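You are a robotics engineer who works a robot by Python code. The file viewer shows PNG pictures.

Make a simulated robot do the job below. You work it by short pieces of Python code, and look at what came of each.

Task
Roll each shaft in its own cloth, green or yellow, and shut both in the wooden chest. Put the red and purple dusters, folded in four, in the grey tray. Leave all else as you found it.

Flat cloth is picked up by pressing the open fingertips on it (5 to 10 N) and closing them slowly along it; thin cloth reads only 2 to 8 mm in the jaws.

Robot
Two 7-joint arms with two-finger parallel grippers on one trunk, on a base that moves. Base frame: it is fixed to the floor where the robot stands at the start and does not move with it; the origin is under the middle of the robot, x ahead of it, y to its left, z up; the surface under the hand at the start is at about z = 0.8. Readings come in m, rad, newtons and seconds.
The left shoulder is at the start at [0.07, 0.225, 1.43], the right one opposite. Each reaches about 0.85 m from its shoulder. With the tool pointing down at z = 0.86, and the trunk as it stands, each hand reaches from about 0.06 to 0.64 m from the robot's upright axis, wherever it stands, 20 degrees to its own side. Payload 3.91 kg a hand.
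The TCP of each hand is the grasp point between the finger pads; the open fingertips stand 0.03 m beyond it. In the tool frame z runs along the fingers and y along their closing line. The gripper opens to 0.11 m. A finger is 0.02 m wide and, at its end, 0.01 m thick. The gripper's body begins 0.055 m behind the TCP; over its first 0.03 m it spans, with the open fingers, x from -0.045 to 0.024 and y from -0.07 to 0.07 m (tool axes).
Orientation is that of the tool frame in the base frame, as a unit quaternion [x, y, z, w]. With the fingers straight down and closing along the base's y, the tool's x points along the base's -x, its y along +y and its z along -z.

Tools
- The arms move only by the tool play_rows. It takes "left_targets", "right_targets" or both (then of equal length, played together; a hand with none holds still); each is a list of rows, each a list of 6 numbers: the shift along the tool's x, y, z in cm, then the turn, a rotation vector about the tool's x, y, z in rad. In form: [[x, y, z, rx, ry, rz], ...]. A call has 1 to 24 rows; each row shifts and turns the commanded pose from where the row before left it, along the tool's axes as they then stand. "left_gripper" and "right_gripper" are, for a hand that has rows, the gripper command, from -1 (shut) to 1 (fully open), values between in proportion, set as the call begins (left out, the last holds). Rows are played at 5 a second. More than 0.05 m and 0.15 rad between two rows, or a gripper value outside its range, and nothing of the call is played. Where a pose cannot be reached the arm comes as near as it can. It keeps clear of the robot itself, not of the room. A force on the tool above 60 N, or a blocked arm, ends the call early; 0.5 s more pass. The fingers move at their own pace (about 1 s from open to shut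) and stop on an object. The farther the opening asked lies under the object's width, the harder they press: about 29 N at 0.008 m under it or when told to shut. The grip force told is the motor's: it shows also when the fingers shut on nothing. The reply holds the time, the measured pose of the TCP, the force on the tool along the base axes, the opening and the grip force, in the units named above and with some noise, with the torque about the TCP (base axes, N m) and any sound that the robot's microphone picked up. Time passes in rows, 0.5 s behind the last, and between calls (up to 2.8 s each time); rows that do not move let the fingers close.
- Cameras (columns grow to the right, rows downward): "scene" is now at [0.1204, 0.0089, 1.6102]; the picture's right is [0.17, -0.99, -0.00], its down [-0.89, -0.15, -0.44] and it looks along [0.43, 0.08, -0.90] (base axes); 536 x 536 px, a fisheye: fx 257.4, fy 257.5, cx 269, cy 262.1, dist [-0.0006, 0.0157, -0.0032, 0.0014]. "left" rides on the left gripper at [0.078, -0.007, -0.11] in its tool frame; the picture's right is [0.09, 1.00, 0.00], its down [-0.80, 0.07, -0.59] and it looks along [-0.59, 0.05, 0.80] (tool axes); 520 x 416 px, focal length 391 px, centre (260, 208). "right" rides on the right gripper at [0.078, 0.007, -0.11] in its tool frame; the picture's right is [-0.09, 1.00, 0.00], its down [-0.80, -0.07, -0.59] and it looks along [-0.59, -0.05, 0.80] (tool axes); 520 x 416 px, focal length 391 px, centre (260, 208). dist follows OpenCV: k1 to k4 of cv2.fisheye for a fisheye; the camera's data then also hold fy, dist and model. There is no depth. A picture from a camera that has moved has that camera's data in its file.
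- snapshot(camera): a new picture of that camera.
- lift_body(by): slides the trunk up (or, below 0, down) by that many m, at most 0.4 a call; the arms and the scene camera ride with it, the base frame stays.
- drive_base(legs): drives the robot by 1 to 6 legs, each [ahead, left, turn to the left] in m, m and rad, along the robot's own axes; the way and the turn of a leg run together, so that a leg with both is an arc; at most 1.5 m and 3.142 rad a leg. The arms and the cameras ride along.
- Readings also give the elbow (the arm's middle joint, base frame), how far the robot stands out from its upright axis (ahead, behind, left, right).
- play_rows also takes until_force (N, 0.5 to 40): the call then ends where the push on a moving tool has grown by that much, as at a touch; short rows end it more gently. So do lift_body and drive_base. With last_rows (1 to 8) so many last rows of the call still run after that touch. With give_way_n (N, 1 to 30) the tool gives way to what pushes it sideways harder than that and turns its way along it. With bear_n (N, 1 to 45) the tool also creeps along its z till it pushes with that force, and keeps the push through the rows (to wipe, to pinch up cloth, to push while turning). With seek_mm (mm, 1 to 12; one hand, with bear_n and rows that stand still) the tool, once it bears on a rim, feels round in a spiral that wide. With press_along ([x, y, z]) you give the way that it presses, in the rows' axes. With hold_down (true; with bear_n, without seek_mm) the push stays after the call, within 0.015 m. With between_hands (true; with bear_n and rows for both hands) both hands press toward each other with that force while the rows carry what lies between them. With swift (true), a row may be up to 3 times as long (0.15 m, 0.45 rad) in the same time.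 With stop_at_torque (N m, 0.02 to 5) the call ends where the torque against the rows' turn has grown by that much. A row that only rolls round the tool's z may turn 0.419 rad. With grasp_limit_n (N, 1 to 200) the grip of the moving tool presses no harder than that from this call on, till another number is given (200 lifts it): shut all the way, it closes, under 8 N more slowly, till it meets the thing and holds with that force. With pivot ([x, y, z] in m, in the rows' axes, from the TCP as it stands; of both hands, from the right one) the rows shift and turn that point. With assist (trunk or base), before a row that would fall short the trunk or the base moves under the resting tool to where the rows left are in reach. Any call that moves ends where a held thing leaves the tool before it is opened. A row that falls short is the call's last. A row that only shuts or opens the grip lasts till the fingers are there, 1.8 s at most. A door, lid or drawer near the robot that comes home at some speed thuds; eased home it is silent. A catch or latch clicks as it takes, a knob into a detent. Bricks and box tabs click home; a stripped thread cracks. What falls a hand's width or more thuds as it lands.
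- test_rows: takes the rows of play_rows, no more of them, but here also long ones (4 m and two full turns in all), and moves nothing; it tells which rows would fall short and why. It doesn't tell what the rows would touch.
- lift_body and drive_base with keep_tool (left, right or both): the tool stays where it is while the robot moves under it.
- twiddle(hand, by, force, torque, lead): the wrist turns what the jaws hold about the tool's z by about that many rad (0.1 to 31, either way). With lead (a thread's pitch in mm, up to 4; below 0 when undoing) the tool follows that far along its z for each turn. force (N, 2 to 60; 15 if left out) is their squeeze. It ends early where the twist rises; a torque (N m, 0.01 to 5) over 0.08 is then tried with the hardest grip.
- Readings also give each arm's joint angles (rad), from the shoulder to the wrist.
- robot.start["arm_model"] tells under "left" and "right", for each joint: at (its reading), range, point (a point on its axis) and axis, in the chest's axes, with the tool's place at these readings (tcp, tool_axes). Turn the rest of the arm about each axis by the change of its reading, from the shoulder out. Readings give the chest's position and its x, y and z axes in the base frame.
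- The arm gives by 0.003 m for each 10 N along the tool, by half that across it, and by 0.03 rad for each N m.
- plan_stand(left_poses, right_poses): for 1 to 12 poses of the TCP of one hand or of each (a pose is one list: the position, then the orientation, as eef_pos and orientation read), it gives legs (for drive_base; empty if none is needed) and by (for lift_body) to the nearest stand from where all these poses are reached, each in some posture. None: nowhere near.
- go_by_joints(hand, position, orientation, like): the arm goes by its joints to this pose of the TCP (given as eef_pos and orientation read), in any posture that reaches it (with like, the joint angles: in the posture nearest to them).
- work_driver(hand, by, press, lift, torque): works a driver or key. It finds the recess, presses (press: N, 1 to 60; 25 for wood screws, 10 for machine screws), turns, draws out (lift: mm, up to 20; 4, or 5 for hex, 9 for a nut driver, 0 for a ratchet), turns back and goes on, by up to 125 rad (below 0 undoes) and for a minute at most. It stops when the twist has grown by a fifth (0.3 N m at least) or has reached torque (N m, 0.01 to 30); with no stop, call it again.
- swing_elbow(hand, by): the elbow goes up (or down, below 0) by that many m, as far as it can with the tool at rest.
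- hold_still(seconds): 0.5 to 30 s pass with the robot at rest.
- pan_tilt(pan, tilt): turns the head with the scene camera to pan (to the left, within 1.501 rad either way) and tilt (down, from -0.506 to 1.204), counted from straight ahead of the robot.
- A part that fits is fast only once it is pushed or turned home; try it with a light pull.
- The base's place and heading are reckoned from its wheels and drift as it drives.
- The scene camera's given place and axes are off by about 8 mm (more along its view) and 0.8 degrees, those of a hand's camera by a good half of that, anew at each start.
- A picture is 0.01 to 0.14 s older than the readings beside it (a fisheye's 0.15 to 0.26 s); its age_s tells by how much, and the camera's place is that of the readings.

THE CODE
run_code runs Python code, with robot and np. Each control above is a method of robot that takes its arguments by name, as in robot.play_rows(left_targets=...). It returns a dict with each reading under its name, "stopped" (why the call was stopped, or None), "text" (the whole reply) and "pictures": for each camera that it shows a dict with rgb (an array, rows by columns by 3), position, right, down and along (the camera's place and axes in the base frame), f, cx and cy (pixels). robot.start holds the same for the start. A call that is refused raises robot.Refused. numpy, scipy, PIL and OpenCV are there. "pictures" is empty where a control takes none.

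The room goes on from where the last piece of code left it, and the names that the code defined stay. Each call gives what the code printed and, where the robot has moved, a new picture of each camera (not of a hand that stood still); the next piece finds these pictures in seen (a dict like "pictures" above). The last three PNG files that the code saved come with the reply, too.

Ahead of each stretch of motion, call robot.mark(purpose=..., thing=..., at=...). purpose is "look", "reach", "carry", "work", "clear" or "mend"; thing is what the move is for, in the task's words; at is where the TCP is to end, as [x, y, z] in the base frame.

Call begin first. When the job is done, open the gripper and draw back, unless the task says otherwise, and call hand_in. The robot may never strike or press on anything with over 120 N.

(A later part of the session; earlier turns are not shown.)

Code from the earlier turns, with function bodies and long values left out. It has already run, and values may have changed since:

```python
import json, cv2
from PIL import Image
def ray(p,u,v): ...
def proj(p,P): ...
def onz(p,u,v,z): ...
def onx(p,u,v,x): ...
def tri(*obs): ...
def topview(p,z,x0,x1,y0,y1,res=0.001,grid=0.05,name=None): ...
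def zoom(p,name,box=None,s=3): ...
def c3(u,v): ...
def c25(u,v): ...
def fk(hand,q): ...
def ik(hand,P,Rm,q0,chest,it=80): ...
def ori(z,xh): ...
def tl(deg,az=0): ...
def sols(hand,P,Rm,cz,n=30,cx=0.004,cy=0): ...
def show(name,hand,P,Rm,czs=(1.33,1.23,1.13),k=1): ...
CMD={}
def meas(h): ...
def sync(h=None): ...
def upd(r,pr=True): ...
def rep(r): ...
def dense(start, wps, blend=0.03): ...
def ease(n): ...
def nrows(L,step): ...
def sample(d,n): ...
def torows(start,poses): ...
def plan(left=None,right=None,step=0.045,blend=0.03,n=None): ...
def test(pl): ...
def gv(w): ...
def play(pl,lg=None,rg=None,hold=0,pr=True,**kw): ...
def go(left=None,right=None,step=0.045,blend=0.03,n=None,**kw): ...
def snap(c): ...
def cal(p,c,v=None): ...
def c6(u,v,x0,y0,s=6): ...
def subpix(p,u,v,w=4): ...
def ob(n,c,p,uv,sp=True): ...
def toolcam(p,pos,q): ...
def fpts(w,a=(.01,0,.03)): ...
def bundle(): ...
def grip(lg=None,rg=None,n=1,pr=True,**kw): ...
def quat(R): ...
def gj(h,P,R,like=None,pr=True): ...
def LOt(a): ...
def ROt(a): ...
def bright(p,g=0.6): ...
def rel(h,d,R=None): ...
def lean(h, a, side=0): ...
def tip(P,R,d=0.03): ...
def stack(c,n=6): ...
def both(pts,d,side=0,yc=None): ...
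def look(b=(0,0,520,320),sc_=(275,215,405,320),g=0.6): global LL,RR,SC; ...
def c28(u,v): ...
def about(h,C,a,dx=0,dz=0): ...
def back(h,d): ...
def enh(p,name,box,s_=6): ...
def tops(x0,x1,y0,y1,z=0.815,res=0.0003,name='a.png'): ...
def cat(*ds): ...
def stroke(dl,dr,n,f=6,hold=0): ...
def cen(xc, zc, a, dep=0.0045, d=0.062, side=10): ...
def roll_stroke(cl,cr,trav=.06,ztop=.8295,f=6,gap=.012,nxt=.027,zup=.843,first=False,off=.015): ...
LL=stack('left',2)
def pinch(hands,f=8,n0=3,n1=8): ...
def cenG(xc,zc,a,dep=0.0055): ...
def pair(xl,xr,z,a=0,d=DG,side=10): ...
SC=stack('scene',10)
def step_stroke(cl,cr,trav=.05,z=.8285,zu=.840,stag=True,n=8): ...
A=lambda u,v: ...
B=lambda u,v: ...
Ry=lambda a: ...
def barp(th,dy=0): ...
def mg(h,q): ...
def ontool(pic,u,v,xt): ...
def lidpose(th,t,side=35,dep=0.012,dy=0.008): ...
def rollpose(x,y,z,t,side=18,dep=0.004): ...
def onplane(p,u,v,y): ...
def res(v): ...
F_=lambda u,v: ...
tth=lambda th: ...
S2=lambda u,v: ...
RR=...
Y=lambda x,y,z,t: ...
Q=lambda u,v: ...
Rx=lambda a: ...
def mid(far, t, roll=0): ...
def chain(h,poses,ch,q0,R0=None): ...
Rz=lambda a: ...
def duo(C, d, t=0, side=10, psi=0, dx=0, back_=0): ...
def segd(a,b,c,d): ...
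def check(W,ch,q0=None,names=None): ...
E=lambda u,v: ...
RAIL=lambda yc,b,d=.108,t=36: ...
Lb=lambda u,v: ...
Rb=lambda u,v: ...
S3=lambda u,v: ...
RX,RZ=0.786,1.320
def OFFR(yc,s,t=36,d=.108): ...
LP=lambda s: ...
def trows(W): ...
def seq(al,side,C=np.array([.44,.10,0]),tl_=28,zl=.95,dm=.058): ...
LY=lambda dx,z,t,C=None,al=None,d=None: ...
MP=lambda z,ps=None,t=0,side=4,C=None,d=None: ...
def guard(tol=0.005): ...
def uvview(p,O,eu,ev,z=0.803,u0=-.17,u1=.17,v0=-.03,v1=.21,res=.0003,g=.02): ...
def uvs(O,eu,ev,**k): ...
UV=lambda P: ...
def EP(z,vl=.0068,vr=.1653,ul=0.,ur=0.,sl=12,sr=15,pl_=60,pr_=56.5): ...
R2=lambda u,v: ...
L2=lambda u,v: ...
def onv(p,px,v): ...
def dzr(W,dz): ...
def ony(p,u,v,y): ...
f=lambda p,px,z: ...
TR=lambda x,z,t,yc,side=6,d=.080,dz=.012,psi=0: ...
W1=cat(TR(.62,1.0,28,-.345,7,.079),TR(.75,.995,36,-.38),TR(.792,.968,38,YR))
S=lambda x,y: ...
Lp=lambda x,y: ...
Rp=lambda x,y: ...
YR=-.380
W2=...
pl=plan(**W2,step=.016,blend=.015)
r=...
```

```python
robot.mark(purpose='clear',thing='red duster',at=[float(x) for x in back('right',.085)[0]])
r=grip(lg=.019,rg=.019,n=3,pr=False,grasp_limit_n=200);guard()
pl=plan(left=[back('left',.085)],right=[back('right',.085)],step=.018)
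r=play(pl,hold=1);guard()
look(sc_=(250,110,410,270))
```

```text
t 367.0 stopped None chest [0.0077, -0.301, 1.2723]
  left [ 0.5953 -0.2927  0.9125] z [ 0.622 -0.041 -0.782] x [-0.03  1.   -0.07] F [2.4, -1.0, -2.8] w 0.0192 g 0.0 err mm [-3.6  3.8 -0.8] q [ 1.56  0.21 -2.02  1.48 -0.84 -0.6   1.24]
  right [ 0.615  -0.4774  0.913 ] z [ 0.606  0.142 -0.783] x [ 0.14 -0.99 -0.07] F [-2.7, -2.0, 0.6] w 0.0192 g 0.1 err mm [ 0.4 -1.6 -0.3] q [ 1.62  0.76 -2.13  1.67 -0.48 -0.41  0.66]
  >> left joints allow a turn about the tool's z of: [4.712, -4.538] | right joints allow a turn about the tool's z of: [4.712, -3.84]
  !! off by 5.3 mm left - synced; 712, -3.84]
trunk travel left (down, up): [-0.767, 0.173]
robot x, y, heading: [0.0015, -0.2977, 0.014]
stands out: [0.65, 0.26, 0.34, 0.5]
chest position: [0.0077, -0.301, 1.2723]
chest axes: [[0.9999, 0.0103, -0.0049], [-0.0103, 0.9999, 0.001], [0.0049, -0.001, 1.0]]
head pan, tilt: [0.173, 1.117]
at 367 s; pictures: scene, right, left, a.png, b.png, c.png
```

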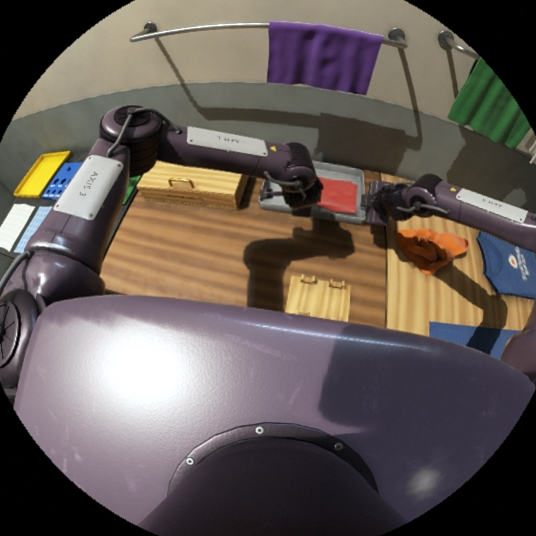

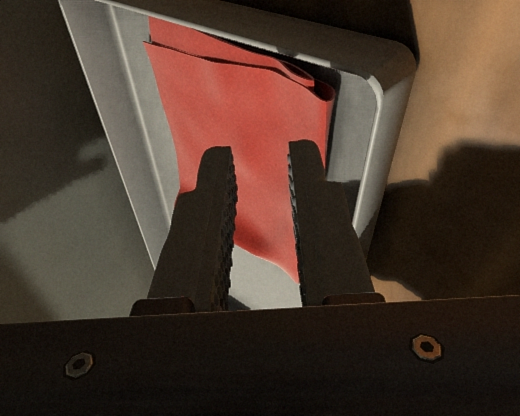

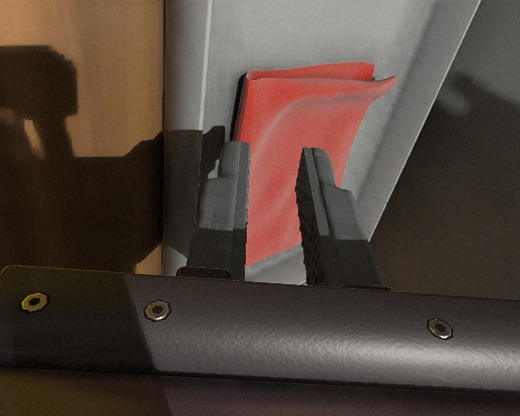

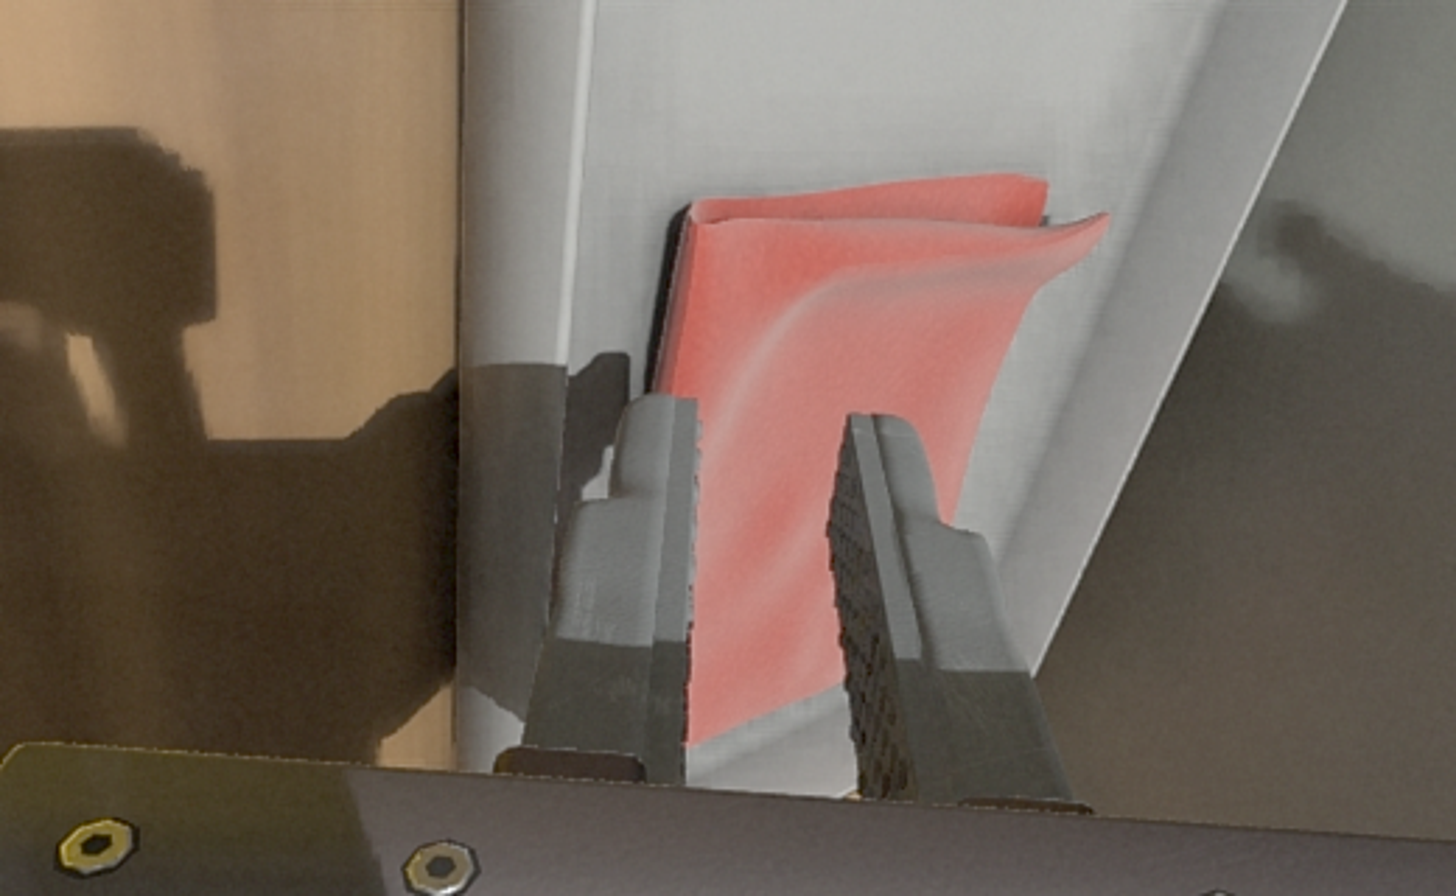

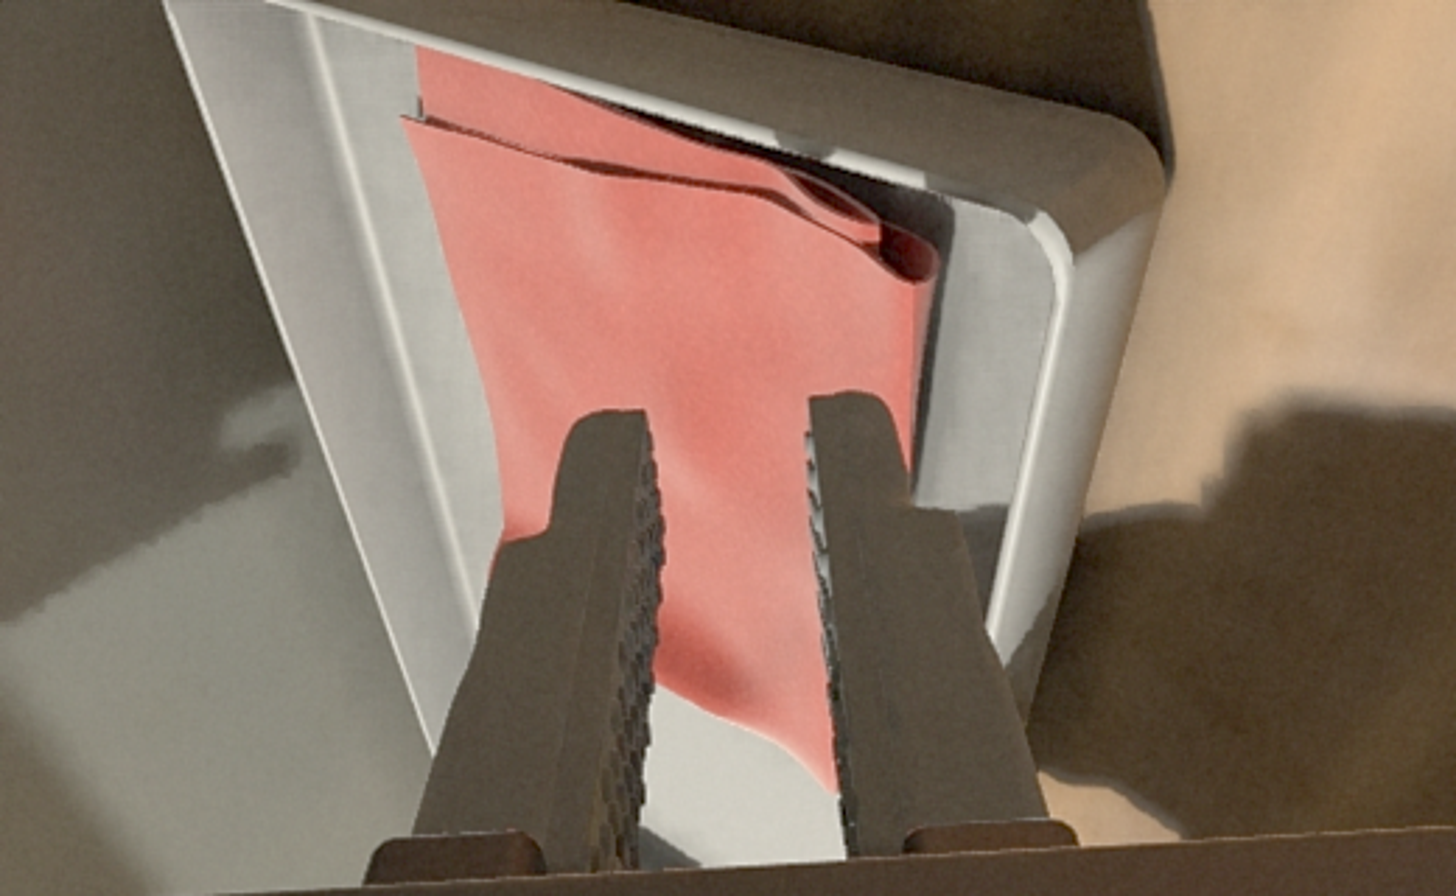

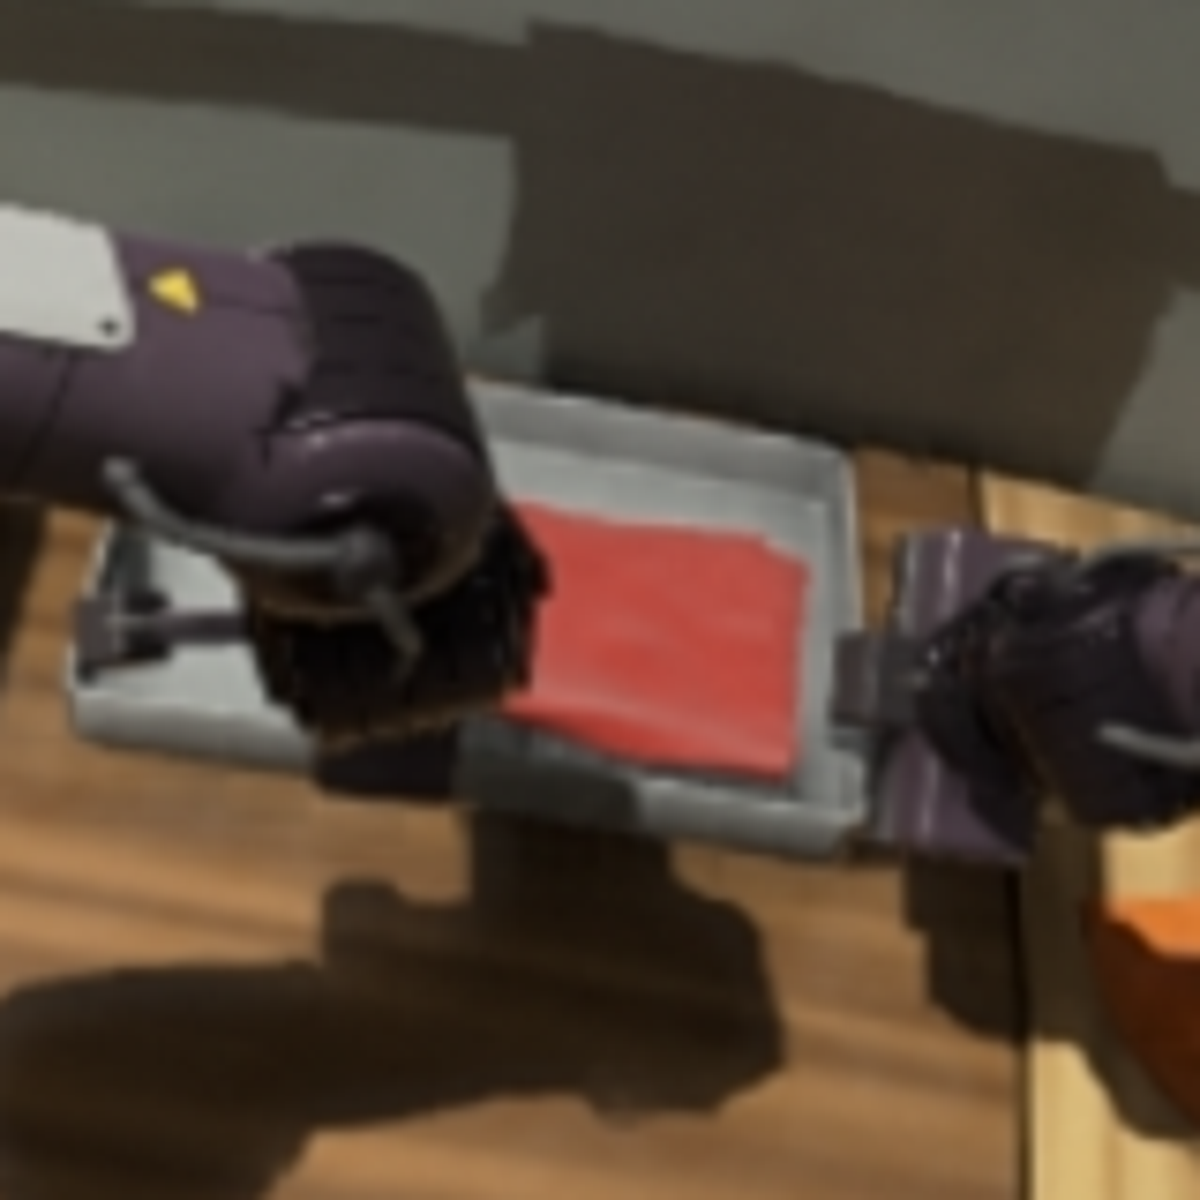

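```python
zoom(SC,'a.png',(250,5,410,115),8)
Image.fromarray(np.vstack([topview(bright(LL,.7),.808,.60,.86,-.52,-.14,res=.0005,grid=.02),topview(SC,.808,.60,.86,-.52,-.14,res=.0005,grid=.02)])).save('b.png')
def frontview(p,x,y0,y1,z0,z1,res=.0003,g=.02):
    zs=np.arange(z1,z0,-res);ys=np.arange(y1,y0,-res);Zz,Y=np.meshgrid(zs,ys,indexing='ij')
    uv=proj(p,np.stack([np.full(Y.size,x),Y.ravel(),Zz.ravel()],-1)).astype(np.float32)
    im=cv2.remap(np.ascontiguousarray(p['rgb']),uv[:,0].reshape(Y.shape),uv[:,1].reshape(Y.shape),cv2.INTER_CUBIC);ov=im.copy()
    gz=np.arange(np.ceil(z0/g)*g,z1,g);gy=np.arange(np.ceil(y0/g)*g,y1,g)
    for a in gz: k=int(round((z1-a)/res));cv2.line(ov,(0,k),(im.shape[1],k),(255,255,255),1)
    for a in gy: k=int(round((y1-a)/res));cv2.line(ov,(k,0),(k,im.shape[0]),(255,255,255),1)
    im=cv2.addWeighted(im,.75,ov,.25,0)
    for a in gz: cv2.putText(im,'%.2f'%a,(2,int(round((z1-a)/res))-2),0,.4,(0,255,255),1)
    for a in gy: cv2.putText(im,'%.2f'%a,(int(round((y1-a)/res))+1,12),0,.36,(0,255,255),1)
    return im
Image.fromarray(frontview(SC,.782,-.50,-.10,1.11,1.36)).save('c.png')
```

```text
at 367 s; pictures: a.png, b.png, c.png
```

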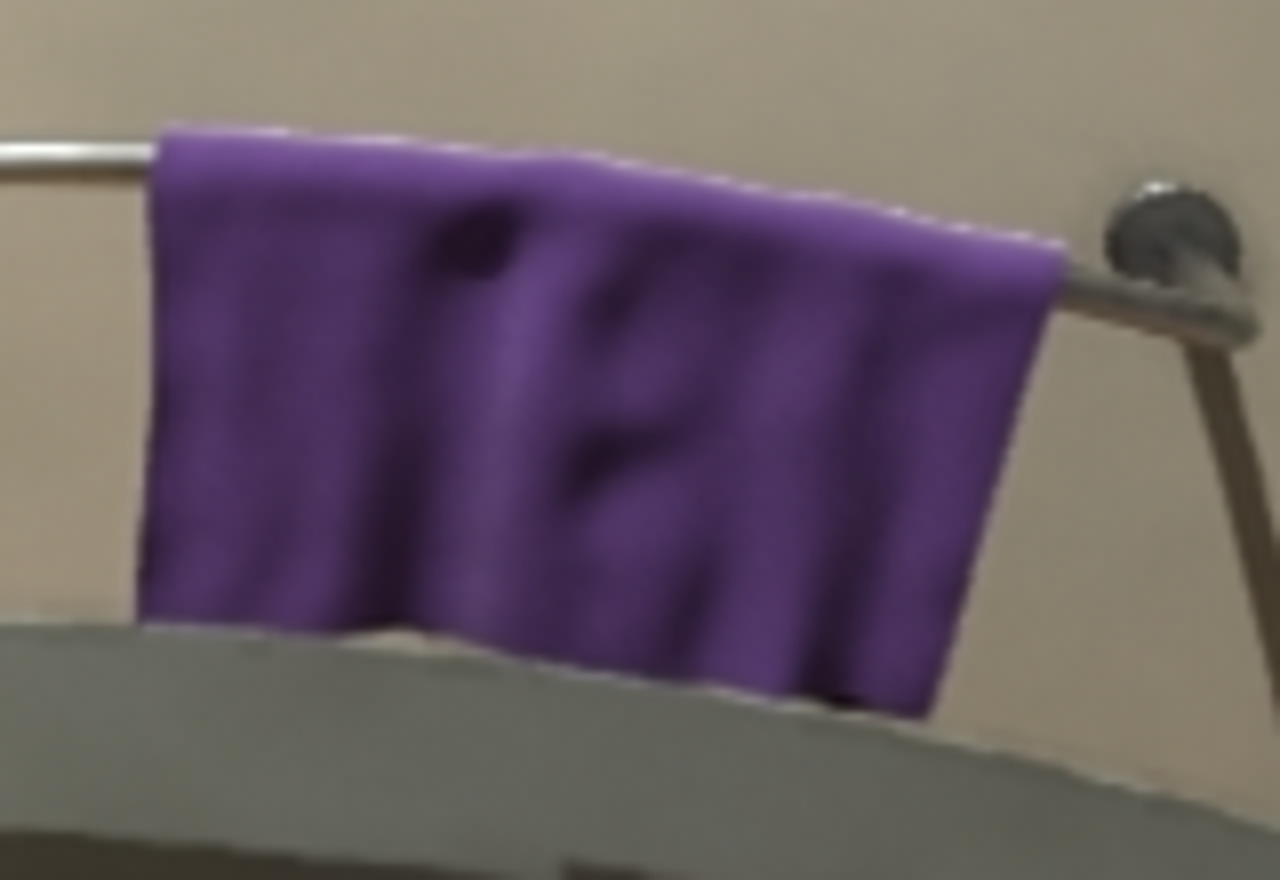

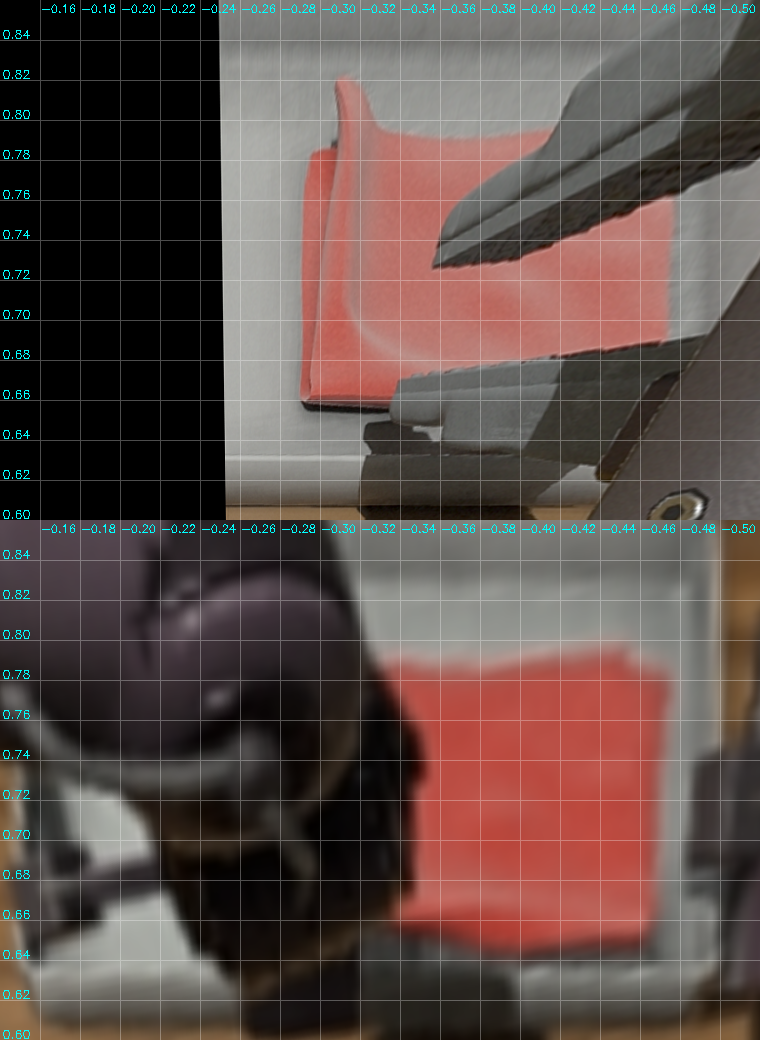

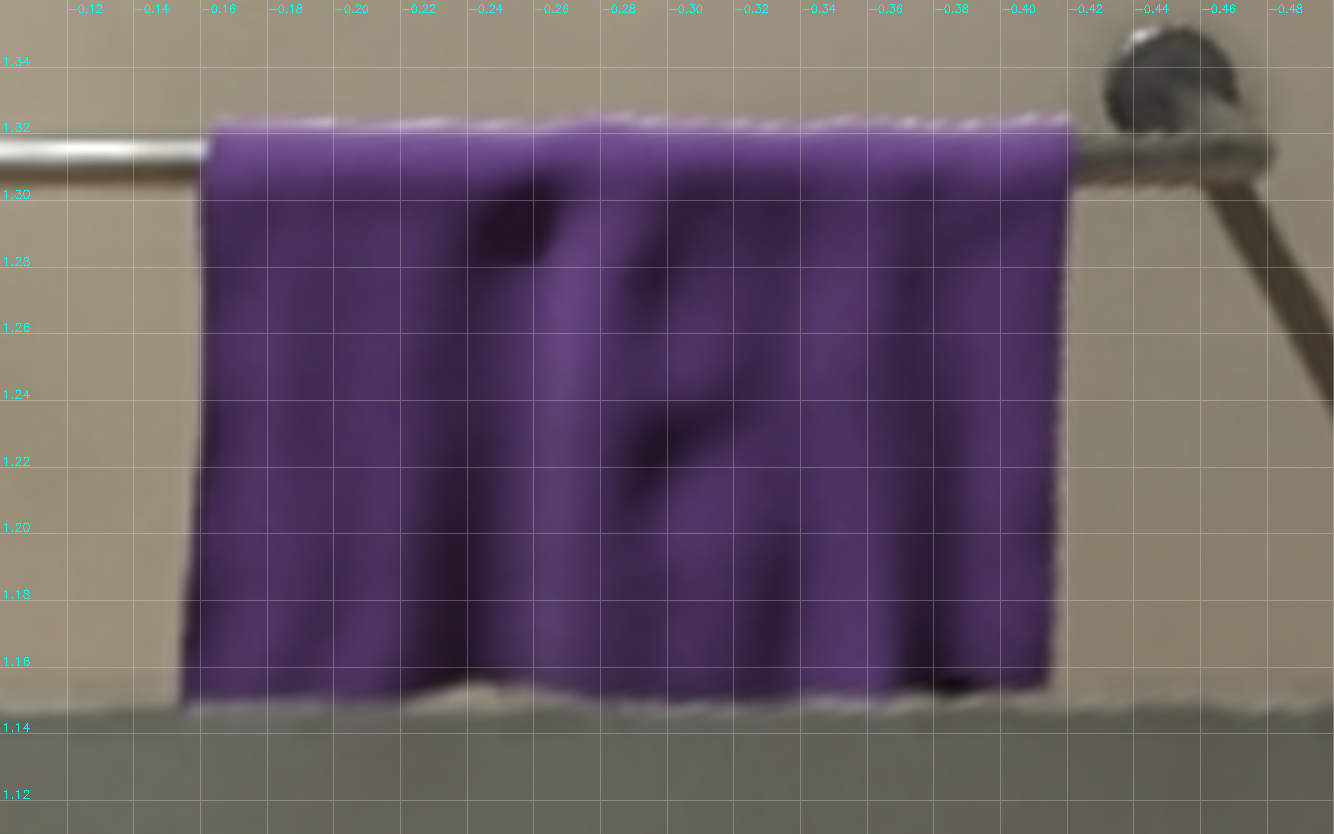

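```python
YP=-.2925
robot.mark(purpose='reach',thing='purple duster',at=[float(x) for x in RAIL(YP,-.008)['right'][0][0]])
r=upd(robot.lift_body(by=0.09),False);sync()
W=cat(duo([.63,YP-.04,1.18],.10,36,10),duo([.68,YP,1.36],.108,36,12),RAIL(YP,.075),RAIL(YP,.04))
pl=plan(**W,step=.04);print(len(pl['left']));r=test(pl)
if 'every row' in r['text']:
    r=play(pl,lg=.04,rg=.04,hold=1);guard()
    look(sc_=(230,10,420,150))
```

```text
16
test: every row is in reach
t 373.0 stopped None chest [0.0089, -0.2996, 1.3618]
  left [ 0.7437 -0.1686  1.3761] z [ 0.58  -0.202 -0.789] x [ 0.12  0.98 -0.17] F [1.8, -1.2, -2.0] w 0.0403 g 0.1 err mm [-2.1  1.3  0.7] q [ 2.09  0.27 -1.85  0.83 -1.14  0.3   0.61]
  right [ 0.7457 -0.4122  1.3759] z [ 0.575  0.205 -0.792] x [ 0.13 -0.98 -0.16] F [-2.2, 0.4, -0.4] w 0.0401 g 0.0 err mm [-0.1  2.9  0.5] q [ 2.1   0.26 -1.86  0.83 -1.15  0.29  0.63]
  >> left joints allow a turn about the tool's z of: [4.189, -2.793] | right joints allow a turn about the tool's z of: [2.793, -4.189]
at 373 s; pictures: scene, right, left, a.png, b.png, c.png
```

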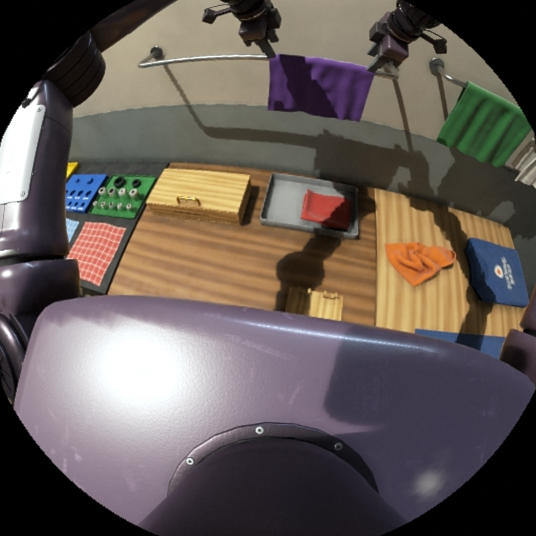

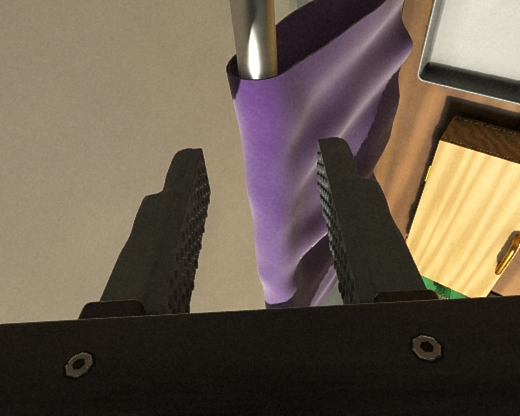

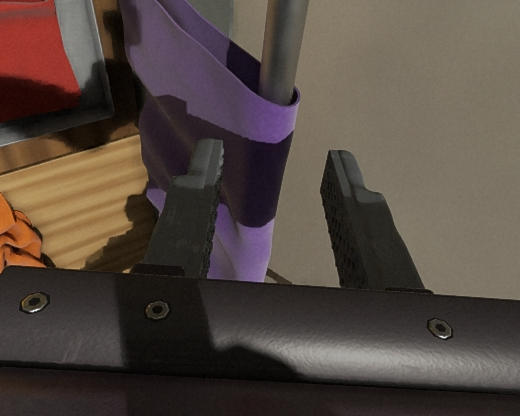

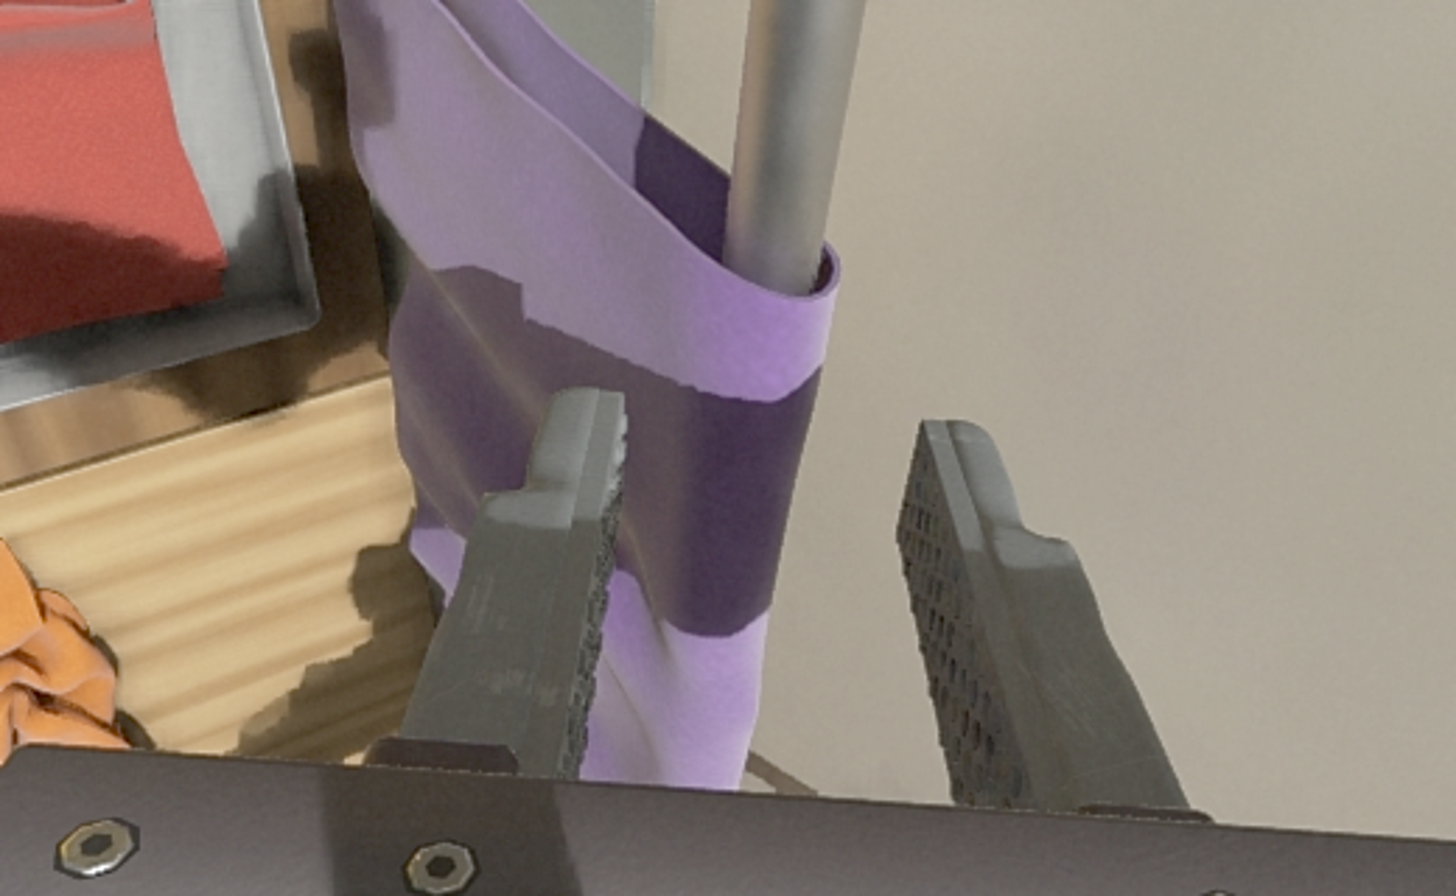

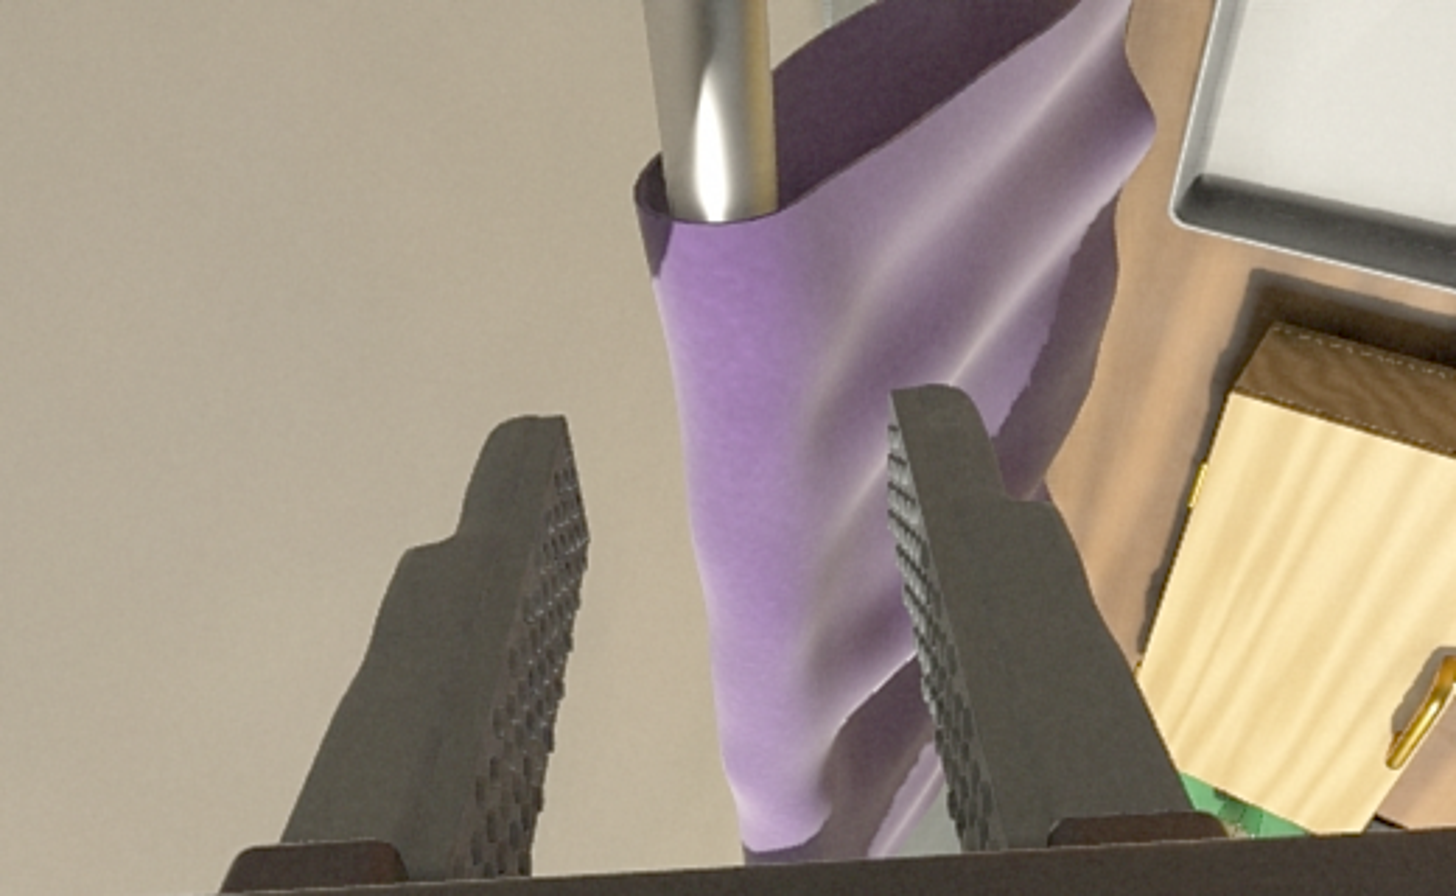

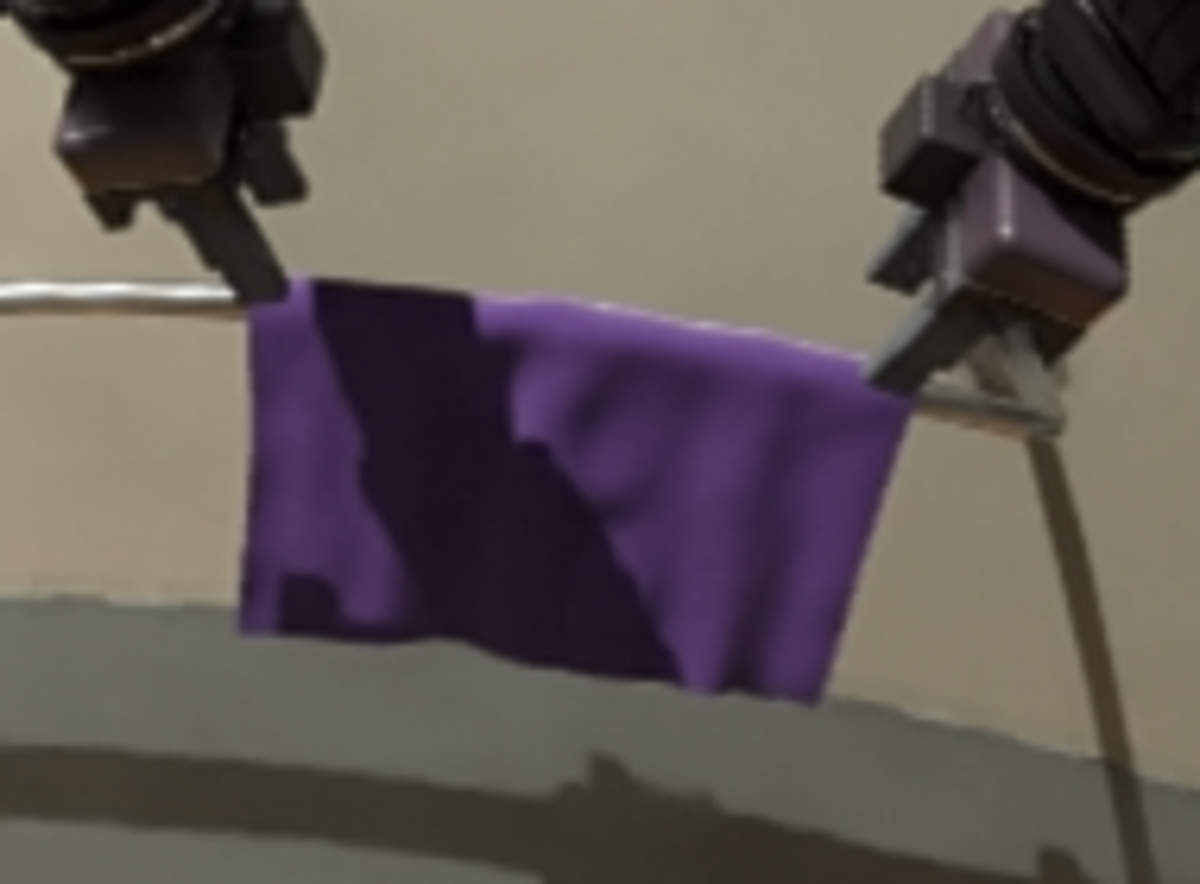

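```python
def railfit(p,e1,e2,rad=.008):
    out=[]
    for (a,b) in zip(e1,e2):
        o,d1=ray(p,a[0]/2.8-.32,a[1]/2.8-.32);_,d2=ray(p,b[0]/2.8-.32,b[1]/2.8-.32)
        f1=d1[[0,2]]/np.linalg.norm(d1[[0,2]]);f2=d2[[0,2]]/np.linalg.norm(d2[[0,2]])
        ang=np.arccos(f1@f2);m=(f1+f2)/np.linalg.norm(f1+f2);dist=rad/np.sin(ang/2)
        c=o[[0,2]]+m*dist
        # lateral offset of the sight plane from the nominal axis
        lat=np.cross(np.append(m,0),np.append(np.array([RX,RZ])-o[[0,2]],0))[2]
        out.append((np.round(c,4),round(dist,4),round(float(np.linalg.norm(np.array([RX,RZ])-o[[0,2]])),4),round(float(lat),4)))
    return out
print(railfit(LL,[(748,2),(729,180)],[(864,2),(827,230)]))
print(railfit(RR,[(644,2),(661,150)],[(767,2),(777,180)]))
def oncyl(p,px,rad=.0095):
    o,d=ray(p,px[0]/2.8,px[1]/2.8);a=o[[0,2]]-[RX,RZ];b=d[[0,2]]
    A=b@b;B=2*a@b;C=a@a-rad**2;t=(-B-np.sqrt(max(B*B-4*A*C,0)))/2/A;return np.round(o+t*d,4)
print('left end',oncyl(LL,(780,292)),'right end',oncyl(RR,(720,222)))
for h,p,px in(('left',LL,[(625,392),(922,420)]),('right',RR,[(565,416),(891,390)])):
    P,R=meas(h);T=P+.03*R[:,2]
    print(h,'tip',np.round(T,4),'model px',[np.round(proj(p,(T+.01*R[:,0]+s*.02*R[:,1])[None])[0]*2.8) for s in(-1,1)],'seen',px)
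```

```text
[(array([0.7864, 1.3177]), np.float64(0.1634), 0.1614, 0.0012), (array([0.7825, 1.3226]), np.float64(0.1571), 0.1614, 0.001)]
[(array([0.7871, 1.3175]), np.float64(0.1523), 0.1497, 0.0007), (array([0.7845, 1.3209]), np.float64(0.1481), 0.1497, 0.0007)]
left end [ 0.7809 -0.1658  1.328 ] right end [ 0.7801 -0.4254  1.3275]
left tip [ 0.7611 -0.1747  1.3524] model px [array([629., 390.]), array([912., 415.])] seen [(625, 392), (922, 420)]
right tip [ 0.7629 -0.4061  1.3521] model px [array([572., 415.]), array([879., 390.])] seen [(565, 416), (891, 390)]
at 373 s; pictures: none, as the robot has not moved
```

```python
YP=-.2956
robot.mark(purpose='reach',thing='purple duster',at=[float(x) for x in RAIL(YP,-.008)['right'][0][0]])
W=cat(RAIL(YP,.02),RAIL(YP,-.008))
for h in('left','right'):   # take out the standing offsets seen at this posture
    e=meas(h)[0]-CMD[h][0];print(h,np.round(e*1000,1))
sync()
r=go(**W,step=.012,hold=1,pr=False)
r=grip(lg=.0155,rg=.0155,n=4,grasp_limit_n=200)
look(sc_=None)
```

```text
left [-2.1  1.3  0.7]
right [-0.1  2.9  0.5]
t 377.1 stopped None chest [0.0089, -0.2998, 1.3618]
  left [ 0.7723 -0.1835  1.337 ] z [ 0.572 -0.209 -0.793] x [ 0.12  0.98 -0.17] F [-1.3, -0.3, -2.6] w 0.0189 g 10.6 err mm [-1.1 -0.5 -0.4] q [ 2.    0.16 -1.89  0.65 -1.08  0.33  0.57]
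  right [ 0.7731 -0.4079  1.3375] z [ 0.571  0.211 -0.793] x [ 0.13 -0.98 -0.17] F [-3.2, -1.2, -0.6] w 0.019 g 11.5 err mm [-0.3  0.3  0.1] q [ 2.    0.18 -1.89  0.68 -1.08  0.32  0.59]
  >> left joints allow a turn about the tool's z of: [4.189, -2.967] | right joints allow a turn about the tool's z of: [2.967, -4.189]
at 378 s; pictures: scene, right, left, a.png, b.png
```

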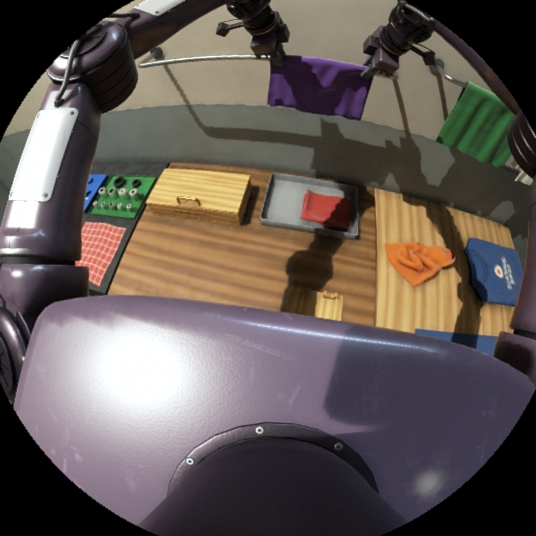

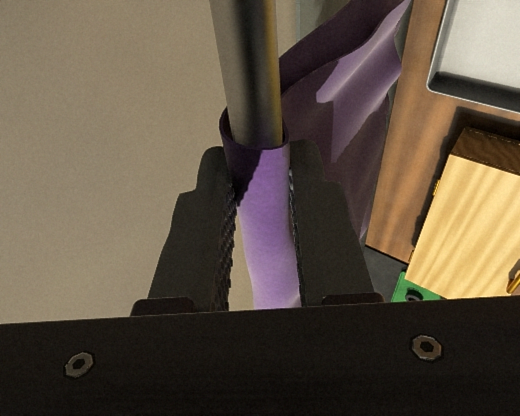

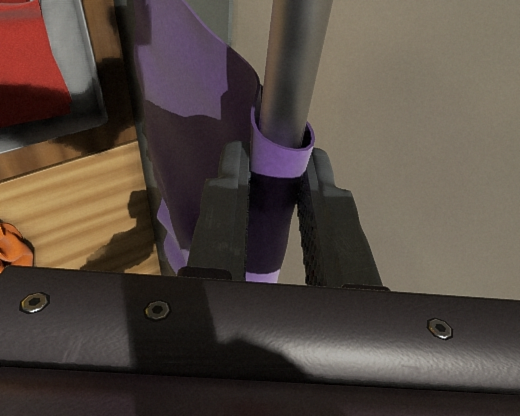

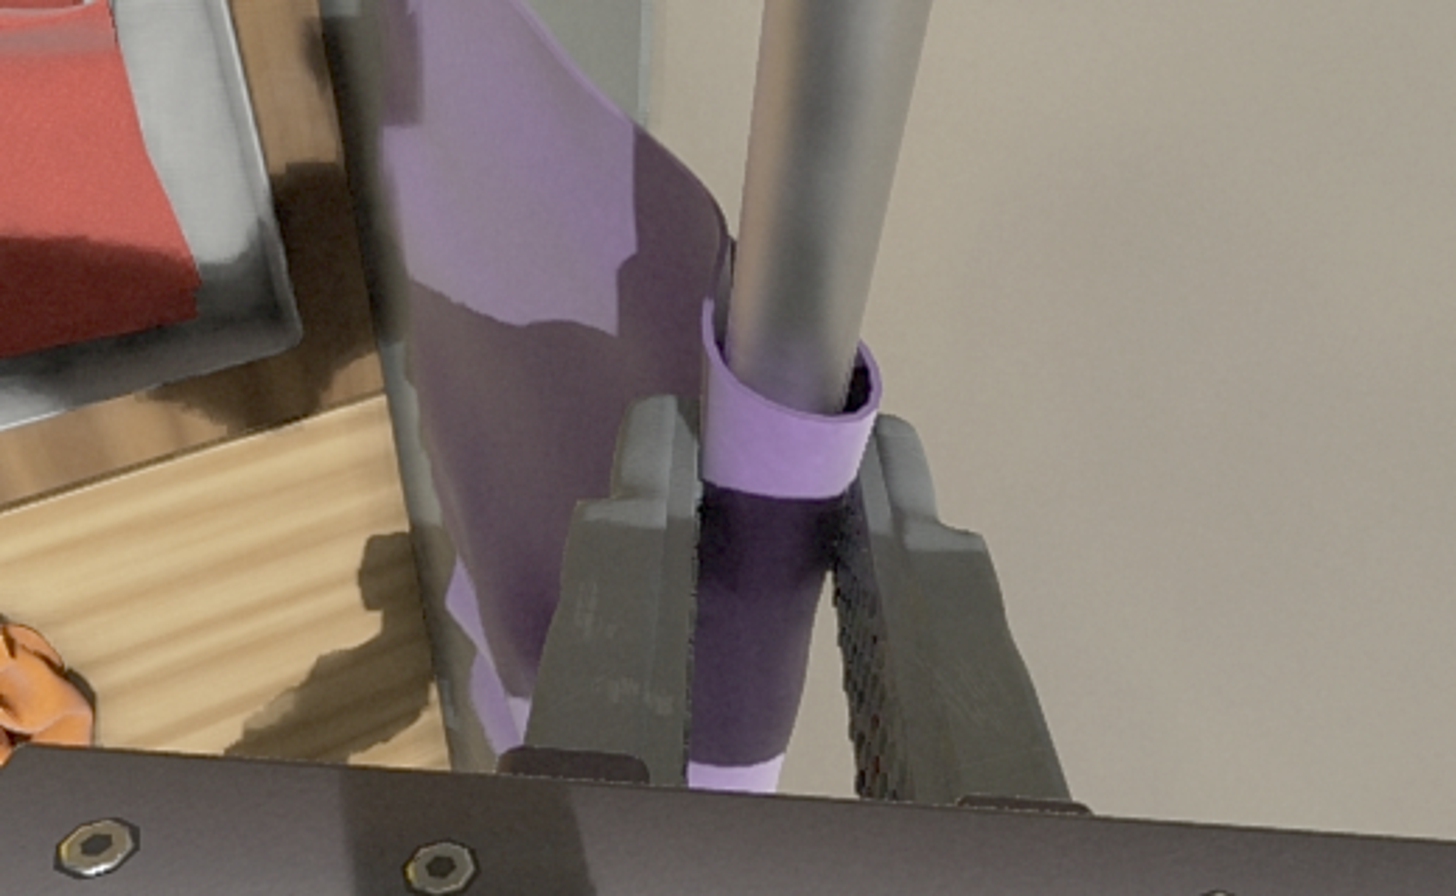

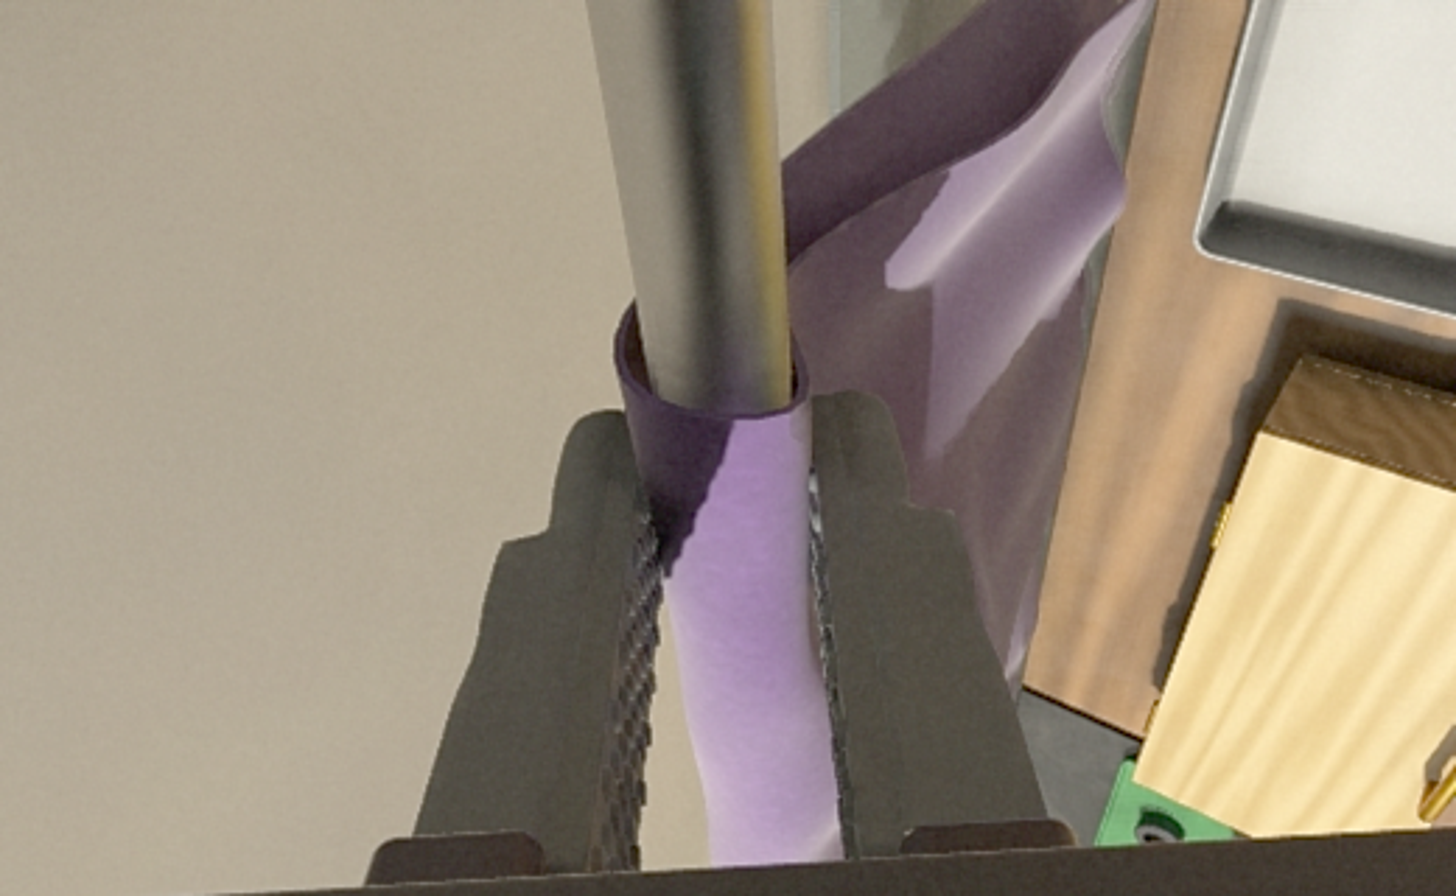

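```python
robot.mark(purpose='reach',thing='purple duster',at=[float(x) for x in OFFR(YP,.012)['right'][0][0]])
W=cat(*[OFFR(YP,s) for s in(-.005,-.002,.001)])
r=play(W,hold=1)
look(b=(160,60,380,260),sc_=None)
```

```text
t 379.0 stopped None chest [0.0107, -0.2995, 1.3616]
  left [ 0.7683 -0.1809  1.343 ] z [ 0.57  -0.207 -0.795] x [ 0.12  0.98 -0.17] F [0.6, 1.8, -6.9] w 0.0184 g 9.0 err mm [ 0.1  0.5 -1.5] q [ 2.02  0.18 -1.88  0.68 -1.1   0.32  0.58]
  right [ 0.7695 -0.4103  1.3429] z [ 0.572  0.206 -0.794] x [ 0.12 -0.98 -0.17] F [1.5, -0.1, -3.3] w 0.0186 g 10.3 err mm [ 1.3 -0.5 -1.6] q [ 2.02  0.2  -1.88  0.72 -1.1   0.3   0.6 ]
  >> left joints allow a turn about the tool's z of: [4.189, -2.967] | right joints allow a turn about the tool's z of: [2.967, -4.189]
at 380 s; pictures: scene, right, left, a.png, b.png
```

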